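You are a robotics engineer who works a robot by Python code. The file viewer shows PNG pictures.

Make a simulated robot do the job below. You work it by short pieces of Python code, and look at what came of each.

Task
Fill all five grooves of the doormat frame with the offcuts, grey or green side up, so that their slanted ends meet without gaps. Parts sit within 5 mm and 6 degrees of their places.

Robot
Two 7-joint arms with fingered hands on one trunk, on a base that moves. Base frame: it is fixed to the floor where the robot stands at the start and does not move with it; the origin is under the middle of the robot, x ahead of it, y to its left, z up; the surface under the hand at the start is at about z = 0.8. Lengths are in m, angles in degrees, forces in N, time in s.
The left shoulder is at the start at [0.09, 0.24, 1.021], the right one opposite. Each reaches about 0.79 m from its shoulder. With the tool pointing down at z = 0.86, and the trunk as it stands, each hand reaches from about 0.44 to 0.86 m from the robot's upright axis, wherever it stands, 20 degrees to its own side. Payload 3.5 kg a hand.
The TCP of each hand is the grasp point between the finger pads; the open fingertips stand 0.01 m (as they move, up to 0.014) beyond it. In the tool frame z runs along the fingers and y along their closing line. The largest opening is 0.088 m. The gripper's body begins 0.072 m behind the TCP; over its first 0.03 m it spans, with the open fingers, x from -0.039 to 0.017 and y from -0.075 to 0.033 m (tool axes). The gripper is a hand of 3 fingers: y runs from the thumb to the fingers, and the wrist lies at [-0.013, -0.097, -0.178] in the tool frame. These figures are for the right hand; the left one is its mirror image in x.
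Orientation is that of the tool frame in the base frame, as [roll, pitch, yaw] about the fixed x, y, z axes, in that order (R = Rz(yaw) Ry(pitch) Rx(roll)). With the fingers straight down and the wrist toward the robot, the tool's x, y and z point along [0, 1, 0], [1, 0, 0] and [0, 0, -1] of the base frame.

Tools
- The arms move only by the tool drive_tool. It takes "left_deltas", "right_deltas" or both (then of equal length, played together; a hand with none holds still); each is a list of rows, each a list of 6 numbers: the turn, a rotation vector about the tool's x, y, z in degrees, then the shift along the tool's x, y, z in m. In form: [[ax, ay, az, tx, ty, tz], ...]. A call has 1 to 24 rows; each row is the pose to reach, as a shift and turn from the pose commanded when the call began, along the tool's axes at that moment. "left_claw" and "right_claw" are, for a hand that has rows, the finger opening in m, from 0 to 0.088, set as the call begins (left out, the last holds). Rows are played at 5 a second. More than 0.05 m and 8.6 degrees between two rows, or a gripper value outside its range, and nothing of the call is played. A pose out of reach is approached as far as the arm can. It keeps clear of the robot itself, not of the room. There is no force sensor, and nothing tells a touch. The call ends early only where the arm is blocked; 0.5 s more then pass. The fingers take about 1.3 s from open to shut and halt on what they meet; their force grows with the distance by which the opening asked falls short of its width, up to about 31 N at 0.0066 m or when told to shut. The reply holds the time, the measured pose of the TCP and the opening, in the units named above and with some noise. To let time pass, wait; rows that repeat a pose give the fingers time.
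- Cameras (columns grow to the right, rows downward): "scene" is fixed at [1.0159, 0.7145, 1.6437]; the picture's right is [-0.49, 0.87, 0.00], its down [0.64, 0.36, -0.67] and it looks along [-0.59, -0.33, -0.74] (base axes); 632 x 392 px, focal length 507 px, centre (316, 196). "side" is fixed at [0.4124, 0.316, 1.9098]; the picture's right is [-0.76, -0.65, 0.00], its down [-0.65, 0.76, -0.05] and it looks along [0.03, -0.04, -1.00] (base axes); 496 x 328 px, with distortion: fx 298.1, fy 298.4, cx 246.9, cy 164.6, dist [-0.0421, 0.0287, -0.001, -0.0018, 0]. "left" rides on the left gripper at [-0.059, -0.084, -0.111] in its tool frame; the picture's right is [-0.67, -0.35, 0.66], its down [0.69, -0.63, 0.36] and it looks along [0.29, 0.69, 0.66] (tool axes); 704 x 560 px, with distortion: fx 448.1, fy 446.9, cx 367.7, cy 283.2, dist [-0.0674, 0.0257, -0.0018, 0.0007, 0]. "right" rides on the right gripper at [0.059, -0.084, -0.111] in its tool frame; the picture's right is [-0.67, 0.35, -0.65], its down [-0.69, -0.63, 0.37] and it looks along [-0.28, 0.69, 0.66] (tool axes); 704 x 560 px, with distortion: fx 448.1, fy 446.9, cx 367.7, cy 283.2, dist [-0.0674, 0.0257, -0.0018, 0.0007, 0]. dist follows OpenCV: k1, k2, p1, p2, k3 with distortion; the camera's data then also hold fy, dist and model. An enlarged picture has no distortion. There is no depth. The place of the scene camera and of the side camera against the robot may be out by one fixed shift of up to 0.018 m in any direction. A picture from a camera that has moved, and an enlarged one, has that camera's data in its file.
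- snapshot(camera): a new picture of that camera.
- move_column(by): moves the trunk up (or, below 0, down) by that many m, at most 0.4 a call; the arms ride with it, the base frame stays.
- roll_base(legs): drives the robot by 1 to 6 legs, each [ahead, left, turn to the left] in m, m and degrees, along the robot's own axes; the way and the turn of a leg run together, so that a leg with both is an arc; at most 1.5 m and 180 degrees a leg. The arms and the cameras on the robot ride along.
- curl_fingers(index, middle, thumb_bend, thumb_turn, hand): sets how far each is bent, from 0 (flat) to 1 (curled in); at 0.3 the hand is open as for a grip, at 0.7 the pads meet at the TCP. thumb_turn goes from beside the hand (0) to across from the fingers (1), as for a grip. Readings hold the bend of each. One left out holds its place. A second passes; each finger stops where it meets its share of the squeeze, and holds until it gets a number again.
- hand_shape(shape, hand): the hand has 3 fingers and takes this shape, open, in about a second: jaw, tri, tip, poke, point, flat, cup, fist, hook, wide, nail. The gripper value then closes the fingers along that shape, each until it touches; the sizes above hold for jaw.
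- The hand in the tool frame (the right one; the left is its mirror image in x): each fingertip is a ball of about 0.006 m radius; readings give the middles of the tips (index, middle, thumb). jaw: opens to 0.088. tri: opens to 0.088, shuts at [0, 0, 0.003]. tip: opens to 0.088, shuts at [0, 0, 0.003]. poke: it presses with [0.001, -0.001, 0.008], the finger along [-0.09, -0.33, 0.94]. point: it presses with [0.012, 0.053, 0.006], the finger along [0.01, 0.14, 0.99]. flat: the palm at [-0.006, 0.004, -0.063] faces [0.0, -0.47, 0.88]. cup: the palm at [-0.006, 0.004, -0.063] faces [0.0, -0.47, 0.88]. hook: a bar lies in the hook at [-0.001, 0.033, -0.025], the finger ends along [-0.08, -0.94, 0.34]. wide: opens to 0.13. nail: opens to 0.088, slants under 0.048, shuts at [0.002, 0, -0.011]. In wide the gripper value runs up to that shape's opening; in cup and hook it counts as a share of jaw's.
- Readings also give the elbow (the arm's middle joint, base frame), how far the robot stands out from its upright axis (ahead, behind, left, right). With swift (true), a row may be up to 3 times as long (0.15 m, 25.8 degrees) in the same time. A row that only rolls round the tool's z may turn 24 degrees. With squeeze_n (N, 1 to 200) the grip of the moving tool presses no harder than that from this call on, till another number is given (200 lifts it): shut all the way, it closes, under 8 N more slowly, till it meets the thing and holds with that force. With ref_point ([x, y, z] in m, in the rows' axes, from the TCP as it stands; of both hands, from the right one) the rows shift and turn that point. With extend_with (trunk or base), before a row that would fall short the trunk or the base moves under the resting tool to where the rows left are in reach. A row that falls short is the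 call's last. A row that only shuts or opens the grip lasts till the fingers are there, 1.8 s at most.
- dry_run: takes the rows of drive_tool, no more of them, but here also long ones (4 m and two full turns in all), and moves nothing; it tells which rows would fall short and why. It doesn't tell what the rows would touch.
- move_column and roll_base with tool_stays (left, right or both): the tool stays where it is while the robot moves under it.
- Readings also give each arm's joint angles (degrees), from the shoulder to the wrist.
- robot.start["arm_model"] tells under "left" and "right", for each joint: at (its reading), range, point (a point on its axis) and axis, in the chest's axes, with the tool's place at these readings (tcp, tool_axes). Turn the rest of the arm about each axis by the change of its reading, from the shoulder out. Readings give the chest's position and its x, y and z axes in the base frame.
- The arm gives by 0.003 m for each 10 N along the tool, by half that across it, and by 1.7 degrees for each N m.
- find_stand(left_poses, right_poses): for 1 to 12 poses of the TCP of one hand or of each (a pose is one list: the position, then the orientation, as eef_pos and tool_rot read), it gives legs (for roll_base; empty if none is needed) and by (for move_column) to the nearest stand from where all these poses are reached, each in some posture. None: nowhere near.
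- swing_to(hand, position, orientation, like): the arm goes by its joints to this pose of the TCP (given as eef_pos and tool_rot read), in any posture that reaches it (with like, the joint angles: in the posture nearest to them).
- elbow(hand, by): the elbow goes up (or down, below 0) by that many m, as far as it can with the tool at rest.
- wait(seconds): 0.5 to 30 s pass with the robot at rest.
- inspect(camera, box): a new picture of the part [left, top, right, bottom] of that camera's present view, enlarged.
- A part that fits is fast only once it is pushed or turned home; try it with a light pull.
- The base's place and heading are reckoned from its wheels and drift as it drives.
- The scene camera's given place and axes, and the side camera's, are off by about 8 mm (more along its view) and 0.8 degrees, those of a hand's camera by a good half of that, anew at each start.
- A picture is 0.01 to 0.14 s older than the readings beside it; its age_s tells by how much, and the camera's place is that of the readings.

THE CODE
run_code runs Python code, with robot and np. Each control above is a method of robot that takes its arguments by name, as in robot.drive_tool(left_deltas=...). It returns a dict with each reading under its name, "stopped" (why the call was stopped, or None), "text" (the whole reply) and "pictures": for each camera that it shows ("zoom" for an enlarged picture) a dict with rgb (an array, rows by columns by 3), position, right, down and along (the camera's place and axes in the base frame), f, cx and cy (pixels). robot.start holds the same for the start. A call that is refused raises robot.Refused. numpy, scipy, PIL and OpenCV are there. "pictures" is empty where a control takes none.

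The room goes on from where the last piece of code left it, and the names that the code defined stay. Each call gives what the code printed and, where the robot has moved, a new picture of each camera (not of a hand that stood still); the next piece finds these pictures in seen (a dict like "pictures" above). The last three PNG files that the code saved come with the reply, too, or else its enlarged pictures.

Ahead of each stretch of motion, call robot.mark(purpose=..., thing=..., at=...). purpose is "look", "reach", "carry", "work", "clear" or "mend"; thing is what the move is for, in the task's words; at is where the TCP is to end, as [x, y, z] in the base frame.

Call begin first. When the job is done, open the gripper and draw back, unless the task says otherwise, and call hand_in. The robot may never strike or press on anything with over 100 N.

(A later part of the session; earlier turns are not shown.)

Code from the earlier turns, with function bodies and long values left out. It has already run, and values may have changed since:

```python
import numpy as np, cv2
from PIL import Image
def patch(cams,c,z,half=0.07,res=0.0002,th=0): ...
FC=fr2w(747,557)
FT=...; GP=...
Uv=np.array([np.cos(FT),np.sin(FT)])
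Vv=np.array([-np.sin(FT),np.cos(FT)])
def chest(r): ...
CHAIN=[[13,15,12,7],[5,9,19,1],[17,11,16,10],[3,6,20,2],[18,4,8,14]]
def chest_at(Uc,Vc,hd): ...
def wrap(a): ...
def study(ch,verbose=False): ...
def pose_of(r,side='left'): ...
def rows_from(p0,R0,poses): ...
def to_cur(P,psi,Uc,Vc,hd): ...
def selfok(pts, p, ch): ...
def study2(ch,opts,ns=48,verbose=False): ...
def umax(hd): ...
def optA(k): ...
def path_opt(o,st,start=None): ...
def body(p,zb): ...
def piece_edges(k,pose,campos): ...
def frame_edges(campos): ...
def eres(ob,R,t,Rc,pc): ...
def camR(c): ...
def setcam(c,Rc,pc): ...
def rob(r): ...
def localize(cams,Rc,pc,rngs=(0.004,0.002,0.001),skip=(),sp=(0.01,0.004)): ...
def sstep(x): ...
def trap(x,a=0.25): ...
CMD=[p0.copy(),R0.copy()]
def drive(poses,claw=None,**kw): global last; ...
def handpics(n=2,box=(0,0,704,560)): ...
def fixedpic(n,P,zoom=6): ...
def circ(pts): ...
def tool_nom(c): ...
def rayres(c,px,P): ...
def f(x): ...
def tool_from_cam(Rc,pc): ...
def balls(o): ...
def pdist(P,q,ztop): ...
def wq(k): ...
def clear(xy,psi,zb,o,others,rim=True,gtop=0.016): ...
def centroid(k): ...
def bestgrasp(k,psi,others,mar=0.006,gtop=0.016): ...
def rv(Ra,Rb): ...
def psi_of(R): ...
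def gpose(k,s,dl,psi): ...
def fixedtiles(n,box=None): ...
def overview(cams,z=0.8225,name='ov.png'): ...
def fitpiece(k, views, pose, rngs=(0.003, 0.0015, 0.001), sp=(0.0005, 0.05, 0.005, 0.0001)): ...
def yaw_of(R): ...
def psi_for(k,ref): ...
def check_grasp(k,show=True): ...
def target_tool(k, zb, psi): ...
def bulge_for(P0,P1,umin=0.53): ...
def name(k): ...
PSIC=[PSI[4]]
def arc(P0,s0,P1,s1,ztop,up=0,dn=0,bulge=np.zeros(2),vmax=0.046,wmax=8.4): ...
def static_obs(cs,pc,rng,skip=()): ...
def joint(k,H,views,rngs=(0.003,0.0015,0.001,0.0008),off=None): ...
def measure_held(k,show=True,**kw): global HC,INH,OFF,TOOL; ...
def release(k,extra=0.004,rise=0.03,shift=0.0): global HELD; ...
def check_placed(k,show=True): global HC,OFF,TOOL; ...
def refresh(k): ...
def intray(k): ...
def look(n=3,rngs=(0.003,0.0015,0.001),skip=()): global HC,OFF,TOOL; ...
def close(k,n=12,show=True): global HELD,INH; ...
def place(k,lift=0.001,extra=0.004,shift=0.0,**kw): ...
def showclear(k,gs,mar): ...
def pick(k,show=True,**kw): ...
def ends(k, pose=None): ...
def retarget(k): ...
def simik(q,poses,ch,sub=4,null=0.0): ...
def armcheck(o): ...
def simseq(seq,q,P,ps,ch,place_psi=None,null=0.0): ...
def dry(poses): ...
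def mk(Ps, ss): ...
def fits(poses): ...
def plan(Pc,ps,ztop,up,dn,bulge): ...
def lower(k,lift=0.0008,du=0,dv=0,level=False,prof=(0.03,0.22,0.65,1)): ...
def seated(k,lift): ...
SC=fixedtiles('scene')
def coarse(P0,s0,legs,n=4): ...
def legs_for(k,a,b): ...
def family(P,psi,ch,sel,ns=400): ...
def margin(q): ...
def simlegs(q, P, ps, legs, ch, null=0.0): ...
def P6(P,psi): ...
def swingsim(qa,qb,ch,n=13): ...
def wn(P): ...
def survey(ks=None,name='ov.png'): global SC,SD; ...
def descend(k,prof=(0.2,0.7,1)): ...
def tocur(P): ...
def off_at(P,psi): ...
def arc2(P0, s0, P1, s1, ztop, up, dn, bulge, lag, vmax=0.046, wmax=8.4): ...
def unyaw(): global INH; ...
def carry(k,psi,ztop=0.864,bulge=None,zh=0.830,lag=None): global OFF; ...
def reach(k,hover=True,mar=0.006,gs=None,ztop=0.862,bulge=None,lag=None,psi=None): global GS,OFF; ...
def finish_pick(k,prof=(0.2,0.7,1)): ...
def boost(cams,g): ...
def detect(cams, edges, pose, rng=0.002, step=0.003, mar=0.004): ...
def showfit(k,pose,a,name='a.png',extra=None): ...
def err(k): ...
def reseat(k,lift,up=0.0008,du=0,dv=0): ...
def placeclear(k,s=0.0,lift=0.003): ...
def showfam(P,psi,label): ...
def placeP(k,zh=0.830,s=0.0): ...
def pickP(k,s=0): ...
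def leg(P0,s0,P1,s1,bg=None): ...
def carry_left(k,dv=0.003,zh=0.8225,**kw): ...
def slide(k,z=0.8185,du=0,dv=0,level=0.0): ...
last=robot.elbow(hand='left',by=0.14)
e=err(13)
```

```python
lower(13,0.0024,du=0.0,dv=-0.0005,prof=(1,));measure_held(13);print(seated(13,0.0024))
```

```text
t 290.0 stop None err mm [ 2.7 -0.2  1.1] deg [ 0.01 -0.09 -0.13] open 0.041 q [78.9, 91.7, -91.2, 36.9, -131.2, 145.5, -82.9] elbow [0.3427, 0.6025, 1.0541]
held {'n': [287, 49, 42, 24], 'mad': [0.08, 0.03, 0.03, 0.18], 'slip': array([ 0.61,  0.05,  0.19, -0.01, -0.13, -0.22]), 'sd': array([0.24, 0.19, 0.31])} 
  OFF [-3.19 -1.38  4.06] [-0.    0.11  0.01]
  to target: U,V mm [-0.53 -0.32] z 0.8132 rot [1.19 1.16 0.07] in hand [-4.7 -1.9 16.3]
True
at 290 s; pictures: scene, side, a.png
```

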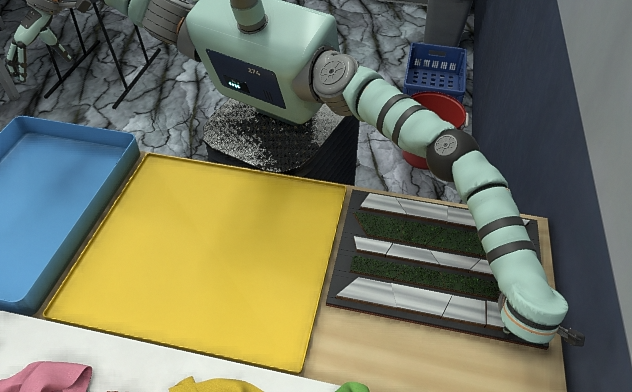

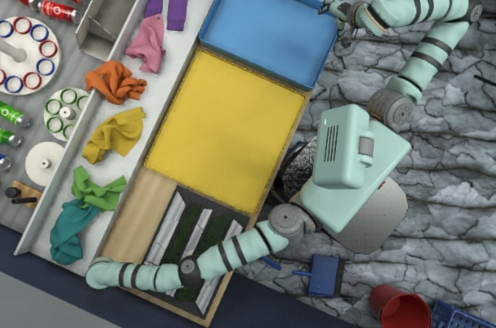

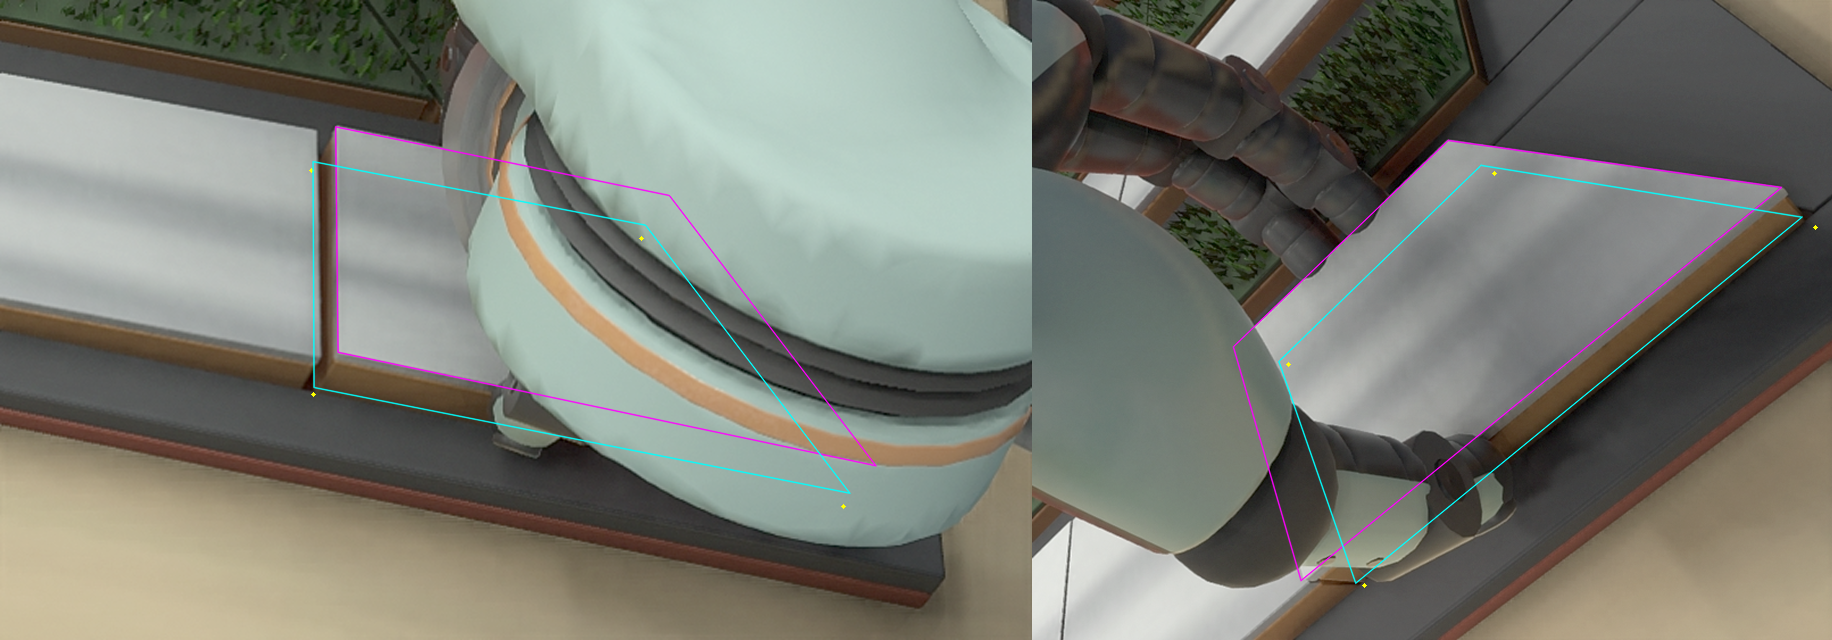

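```python
release(13,0.003);check_placed(13)
ch=chest(last)
for U_,V_,z_,ps in ((0.62,0.20,0.96,-110),(0.60,0.15,0.96,-90),(0.60,0.22,0.98,-100),(0.58,0.10,0.97,-73)):
    P1=np.r_[U_*Uv+V_*Vv,z_]
    Ps,ss=arc(CMD[0],PSIC[0],P1,ps,None,0,0,np.zeros(2));poses=mk(Ps,ss);print(U_,V_,z_,ps,len(poses),dry(poses))
```

```text
t 291.8 stop None err mm [1.1 1.8 0.5] deg [ 0.01 -0.09 -0.13] open 0.0529 q [86.2, 93.5, -96.5, 37.3, -137.0, 151.8, -88.9] elbow [0.3434, 0.6034, 1.0677]
placed 13 [60, 34] [0.04, 0.19] off U,V mm [ 0.54 -0.06] z-floor 0.11 rot [-0.39  0.05  0.03] sd [0.62 0.29 0.31 0.15 0.26 0.29]
   flat fit [0.55 0.11] -0.05
0.62 0.2 0.96 -110 13 (True, "every row is in reach {'err': np.float64(0.0), 'elbow_over_table': 1.069, 'maxV': 0.604, 'q': [91, 97, -59, 107, -71, 104, 73], 'elz': 1.1}")
0.6 0.15 0.96 -90 14 (True, "every row is in reach {'err': np.float64(0.0), 'elbow_over_table': 1.069, 'maxV': 0.604, 'q': [95, 98, -61, 119, -67, 80, 108], 'elz': 1.109}")
0.6 0.22 0.98 -100 12 (True, "every row is in reach {'err': np.float64(0.0), 'elbow_over_table': 1.07, 'maxV': 0.603, 'q': [97, 106, -65, 113, -65, 98, 82], 'elz': 1.12}")
0.58 0.1 0.97 -73 15 (True, "every row is in reach {'err': np.float64(0.0), 'elbow_over_table': 1.068, 'maxV': 0.605, 'q': [101, 95, -62, 128, -77, 69, 145], 'elz': 1.115}")
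at 292 s; pictures: scene, left, side, p.png
```

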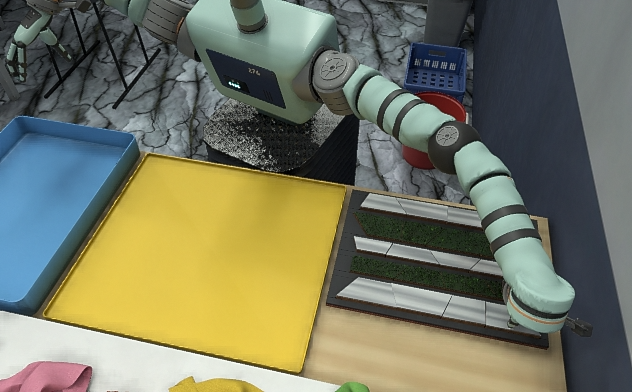

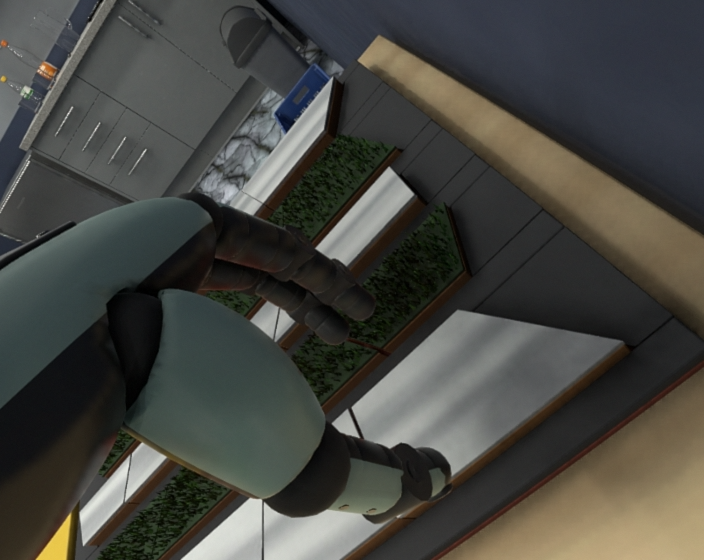

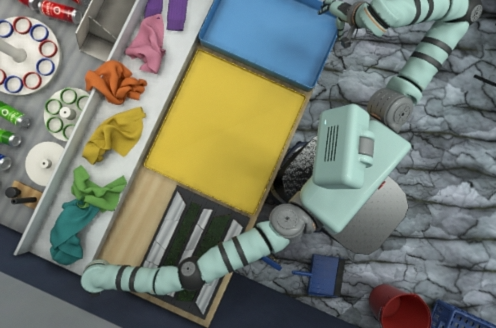

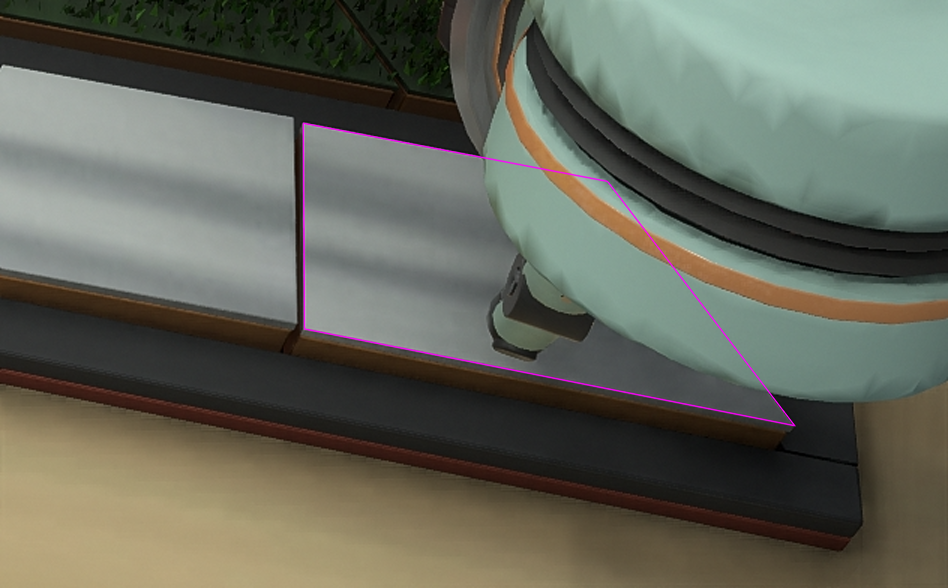

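```python
P1=np.r_[0.60*Uv+0.15*Vv,0.96]
Ps,ss=arc(CMD[0],PSIC[0],P1,-90,None,0,0,np.zeros(2));poses=mk(Ps,ss)
robot.mark(purpose='clear',thing='doormat frame',at=list(map(float,P1)))
drive(poses,0.088,squeeze_n=200);PSIC[0]=-90
survey()
for gi,chn in enumerate(CHAIN):
    e=[GP[gi][2]]+[x for k in chn for x in ends(k)]+[GP[gi][3]]
    print(gi,chn,'gaps mm',np.round(np.diff(e)[::2]*1e3,1))
im,tp=patch(SC,FC,0.8245,0.22,0.0003,FT);Image.fromarray((255*(im[190:-190]/255.)**0.7).astype(np.uint8)).save('final.png')
```

```text
t 295.7 stop None err mm [ 1.9 -0.2  0.5] deg [ 0.1 -0.1 -0.2] open 0.0819 q [99.5, 99.0, -66.4, 119.5, -66.4, 79.6, 108.1] elbow [0.322, 0.5998, 1.1142]
0 13 [121, 121] [0.06, 0.17] off U,V [ 0.57 -0.15] yaw -0.13 | free fit z 0.2 tilt [-0.1  -0.11]
0 15 [107, 107] [0.07, 0.16] off U,V [ 0.06 -0.62] yaw 0.7 | free fit z 0.3 tilt [-0.19  0.1 ]
0 12 [139, 79] [0.05, 0.13] off U,V [-0.38 -0.4 ] yaw -0.25 | free fit z 0.4 tilt [-0.18  0.11]
0 7 [133, 11] [0.05, 0.15] off U,V [0.3  0.77] yaw -0.25 | free fit z -0.0 tilt [0.48 0.48]
1 5 [78, 14] [0.13, 0.33] off U,V [-0.31  0.47] yaw -0.19 | free fit z -0.1 tilt [0.12 1.04]
1 9 [91, 2] [0.06, 0.3] off U,V [-0.44 -0.52] yaw -0.07 | free fit z -0.0 tilt [-0.47  0.79]
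1 19 [78] [0.05] off U,V [-0.25 -0.71] yaw 0.15 | free fit z 0.2 tilt [-0.31  0.88]
1 1 [75] [0.09] off U,V [-0.24 -1.06] yaw 0.05 | free fit z 0.2 tilt [-0.25  0.82]
2 17 [121, 78] [0.07, 0.14] off U,V [0.63 0.01] yaw 0.23 | free fit z 0.3 tilt [-0.28  0.63]
2 11 [105] [0.05] off U,V [0.07 0.16] yaw 0.52 | free fit z -0.0 tilt [-0.21  0.33]
2 16 [112, 51] [0.08, 0.09] off U,V [-0.03 -0.24] yaw -0.1 | free fit z -0.1 tilt [-0.31  0.49]
2 10 [89, 89] [0.09, 0.22] off U,V [-0.64 -0.97] yaw 0.46 | free fit z 0.3 tilt [0.07 0.68]
3 3 [93, 9] [0.07, 0.28] off U,V [ 1.07 -0.33] yaw 0.02 | free fit z -0.4 tilt [-0.5   0.43]
3 6 [81] [0.08] off U,V [ 0.74 -0.05] yaw 0.15 | free fit z 0.1 tilt [-0.19  0.47]
3 20 [61, 12] [0.1, 0.32] off U,V [ 0.69 -0.24] yaw 0.43 | free fit z -0.3 tilt [-0.24  0.46]
3 2 [103, 1] [0.1, 0.19] off U,V [-0.41  0.04] yaw -0.17 | free fit z -0.1 tilt [-0.42  0.43]
4 18 [126, 69] [0.03, 0.08] off U,V [ 0.17 -1.21] yaw 0.13 | free fit z -0.0 tilt [0.27 0.24]
4 4 [92, 1] [0.07, 0.89] off U,V [ 0.33 -0.7 ] yaw -0.07 | free fit z -1.7 tilt [-0.36  0.35]
4 8 [132, 28] [0.06, 0.19] off U,V [-0.83  0.28] yaw -0.11 | free fit z -0.7 tilt [-0.45  0.13]
4 14 [116, 109] [0.04, 0.17] off U,V [-0.76  0.15] yaw -0.03 | free fit z 0.3 tilt [0.06 0.26]
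0 [13, 15, 12, 7] gaps mm [1.8 1.7 1.2 0.4 2.1]
1 [5, 9, 19, 1] gaps mm [0.8 2.2 1.4 1.6 0.1]
2 [17, 11, 16, 10] gaps mm [1.1 1.7 1.2 2.1 0.2]
3 [3, 6, 20, 2] gaps mm [1.9 1.1 1.7 0.9 1.6]
4 [18, 4, 8, 14] gaps mm [2.3 0.6 0.1 1.4 1. ]
at 297 s; pictures: scene, left, side, ov.png, final.png
```

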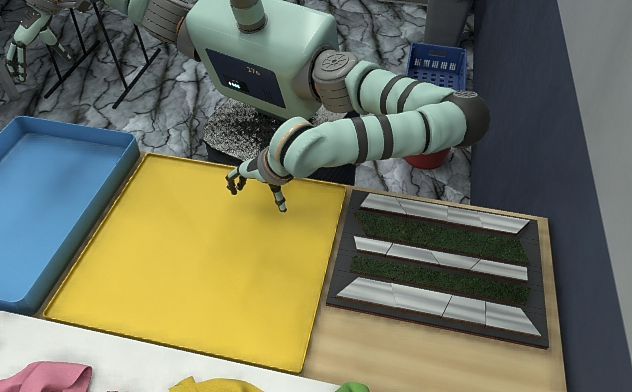

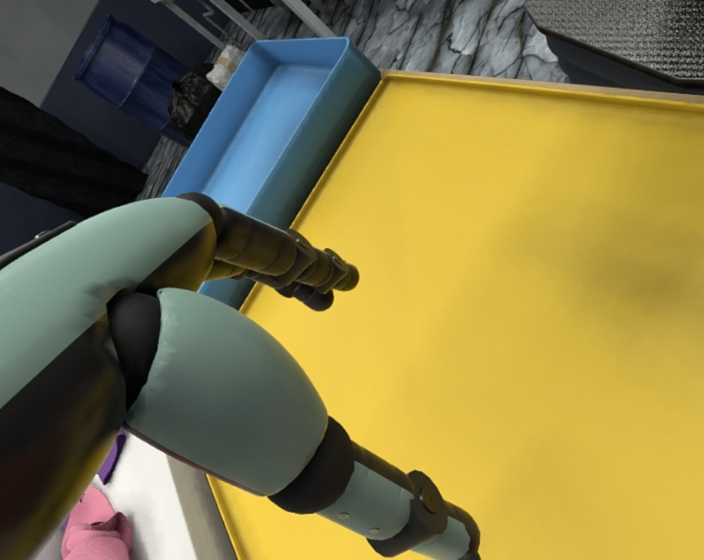

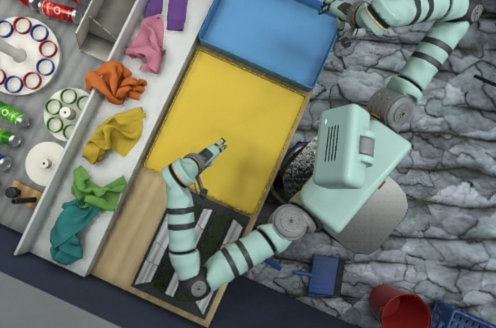

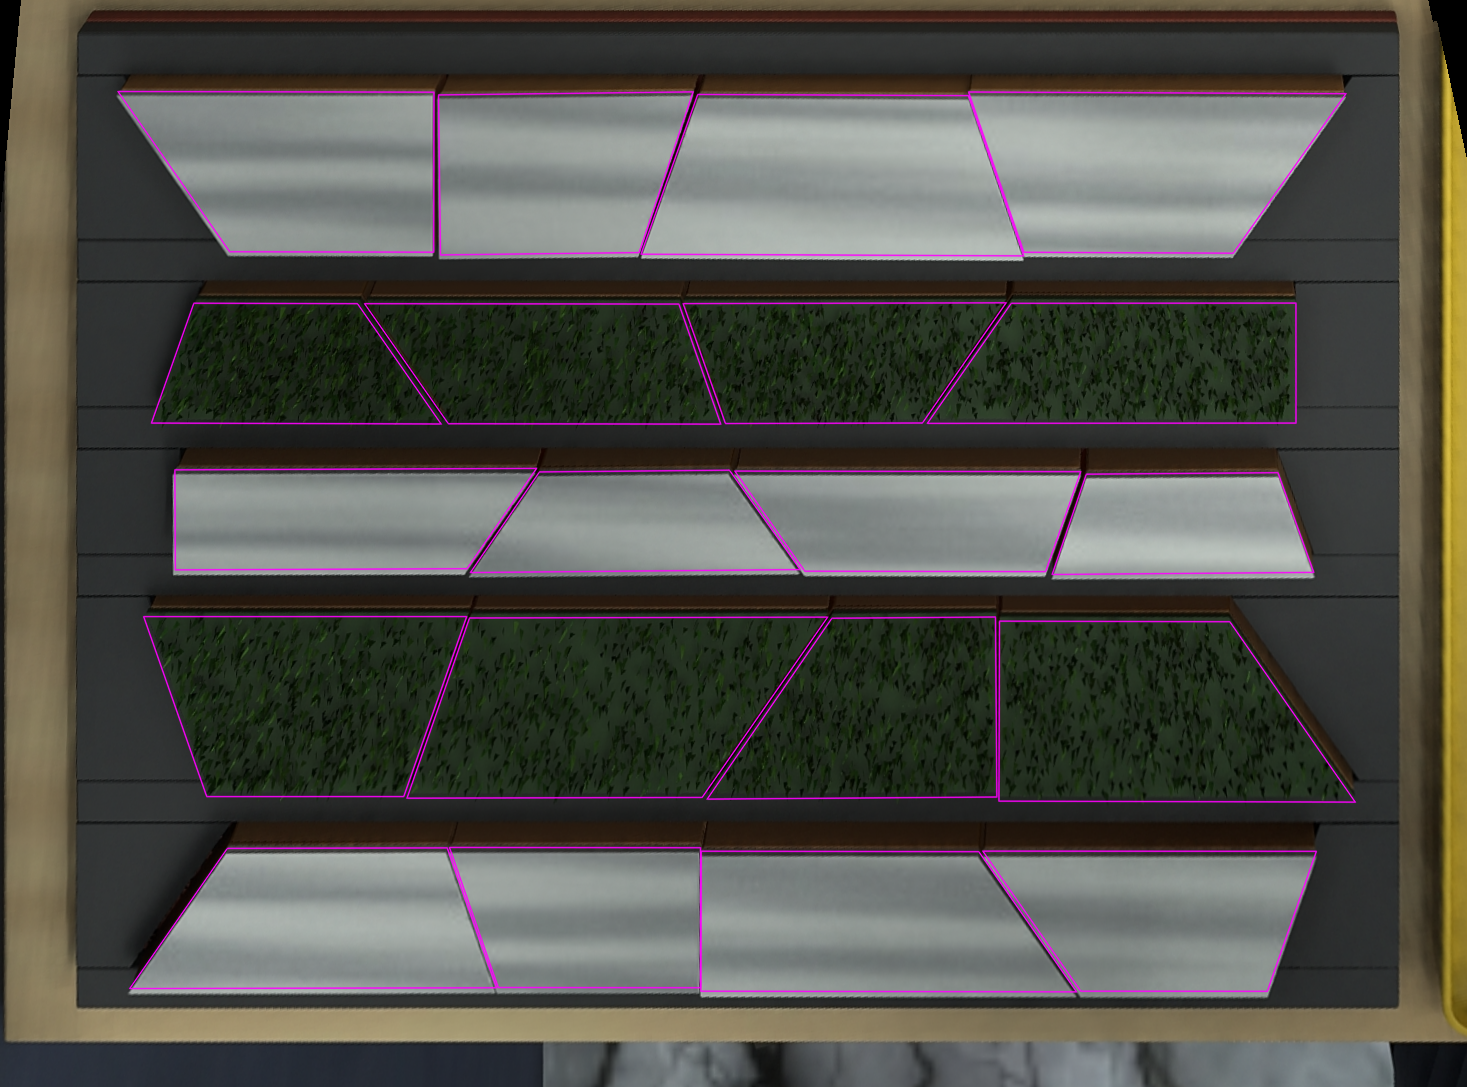

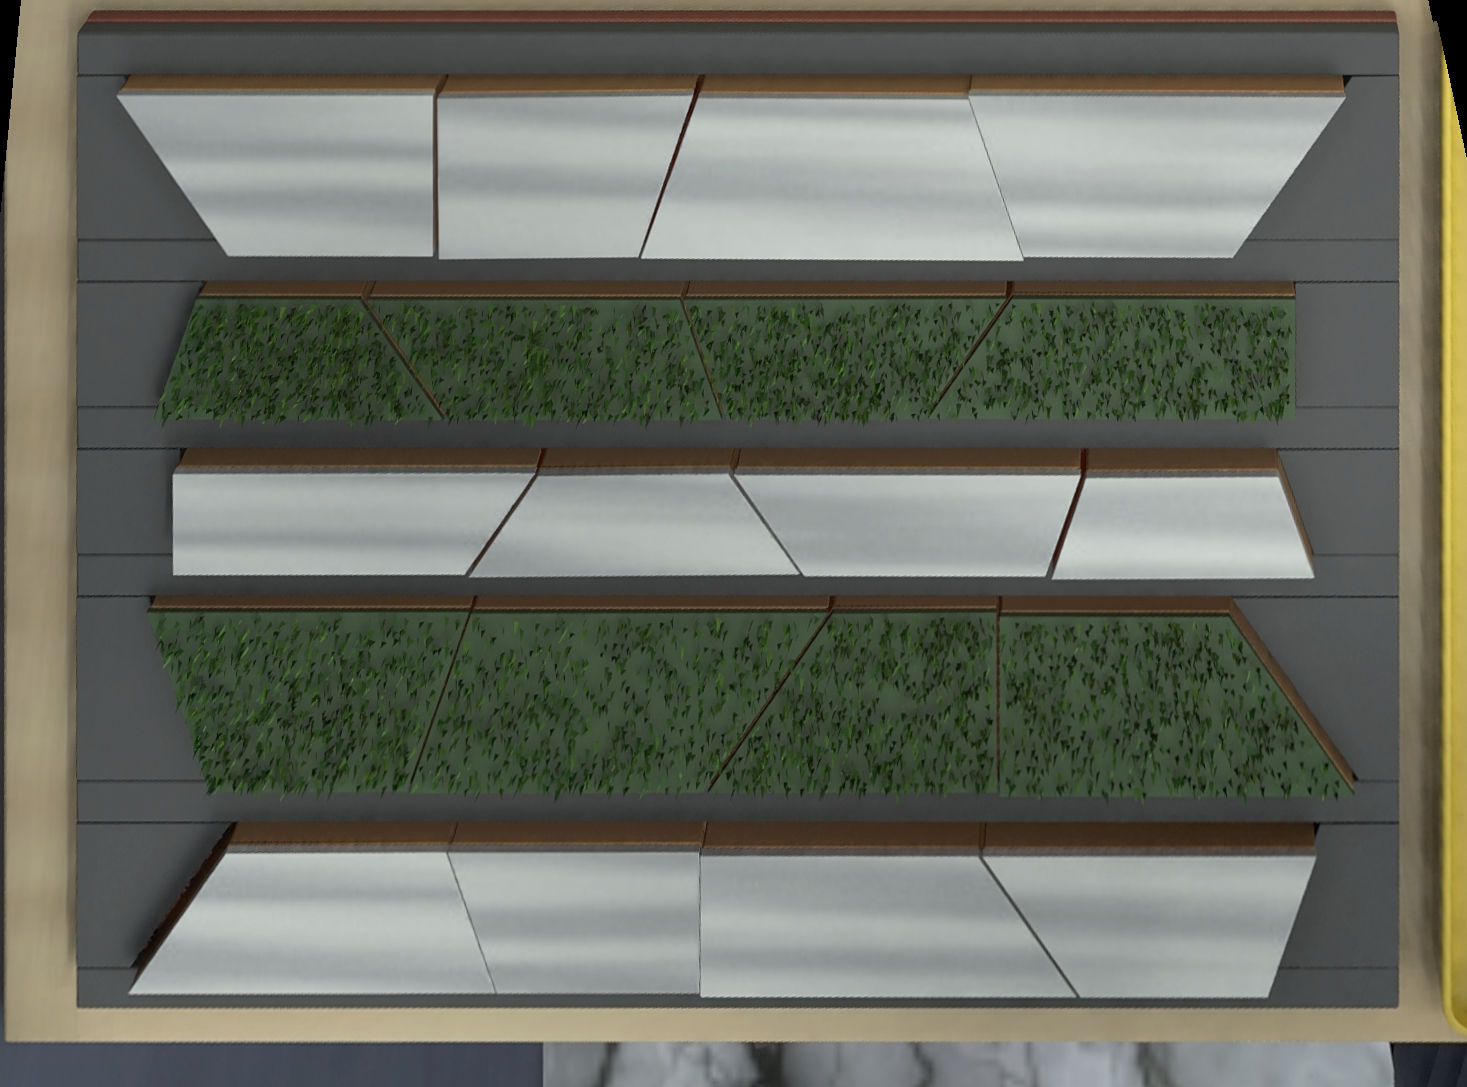

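```python
out=[]
for c in ('scene','side'):
    a=robot.start['pictures'][c]['rgb'];b=robot.snapshot(camera=c)['pictures'][c]['rgb']
    im=np.hstack([a,b]);out.append(cv2.resize(im,(1800,int(im.shape[0]*1800/im.shape[1])),interpolation=cv2.INTER_CUBIC))
Image.fromarray(np.vstack(out)).save('cmp.png')
```

```text
at 299 s; pictures: cmp.png
```

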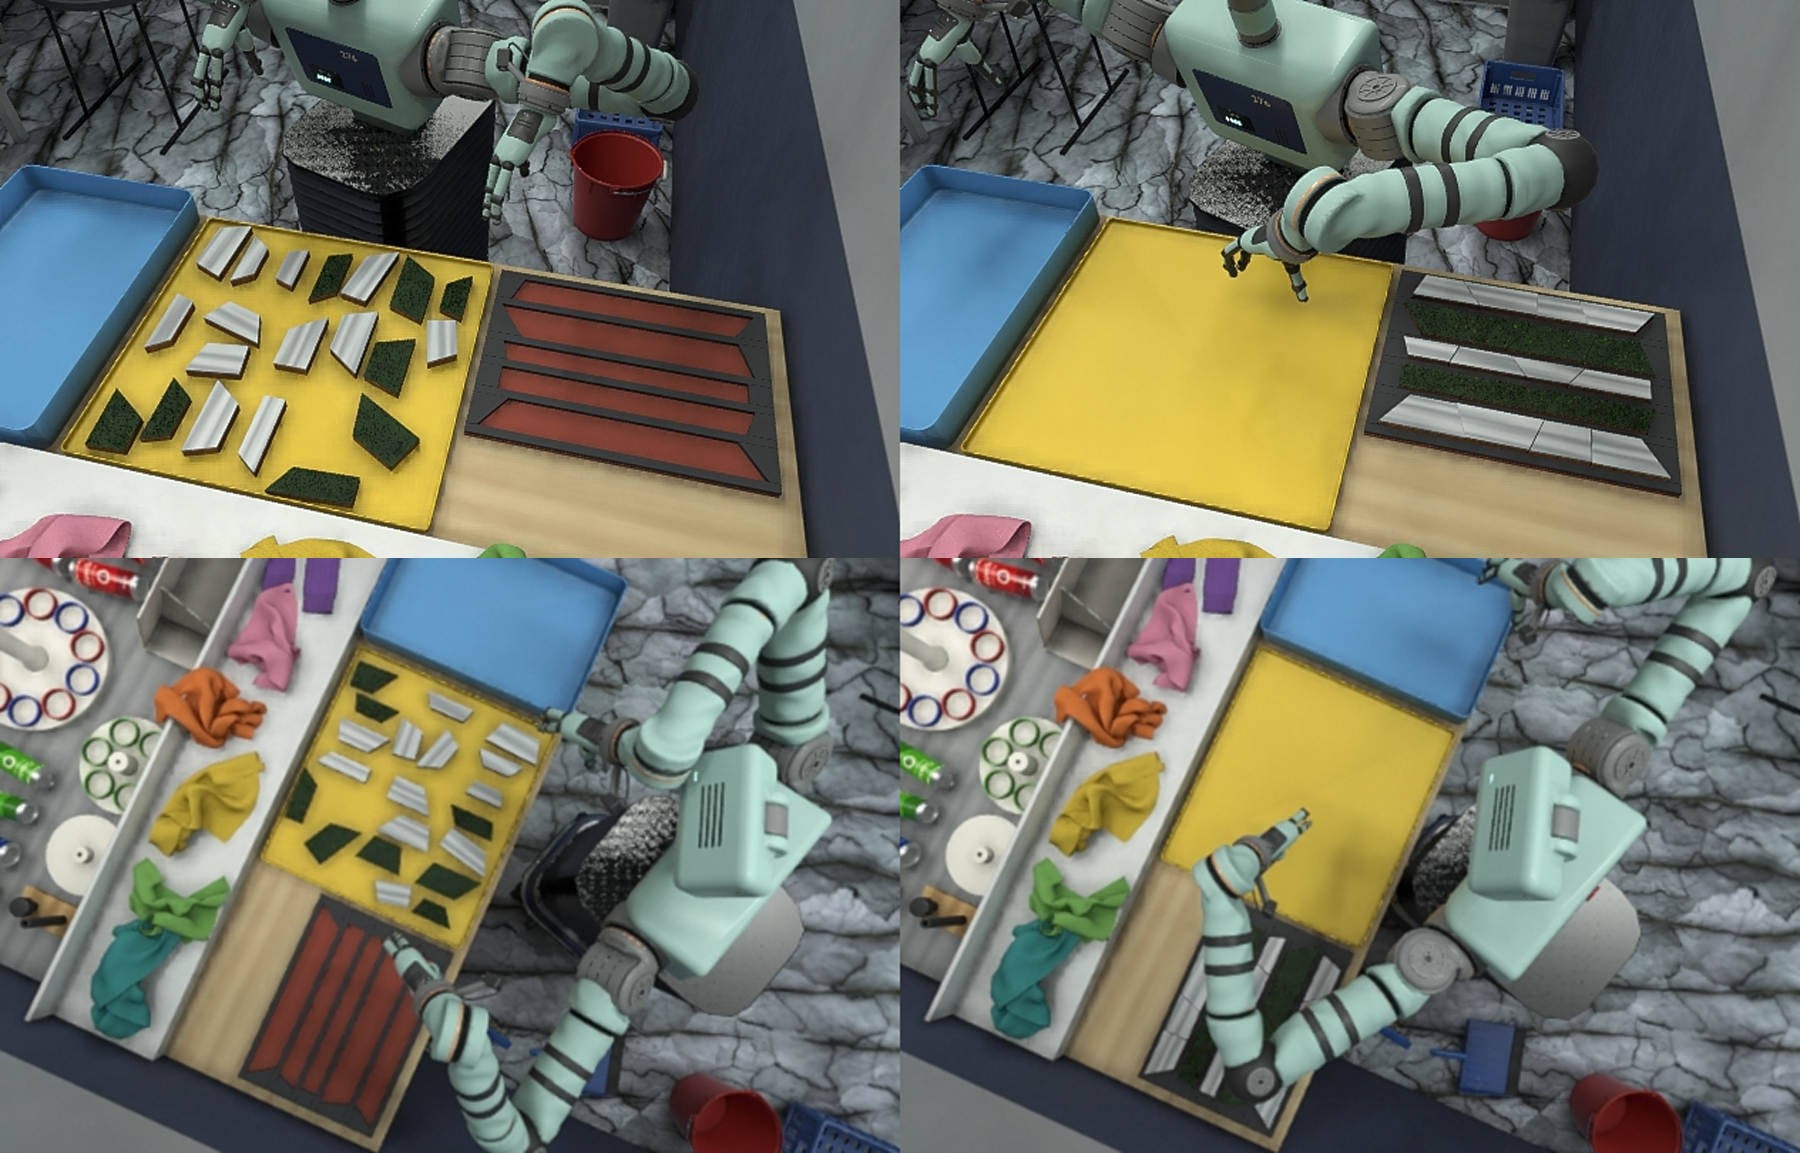

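Request:
hand_in()

```text
Handed in.
```

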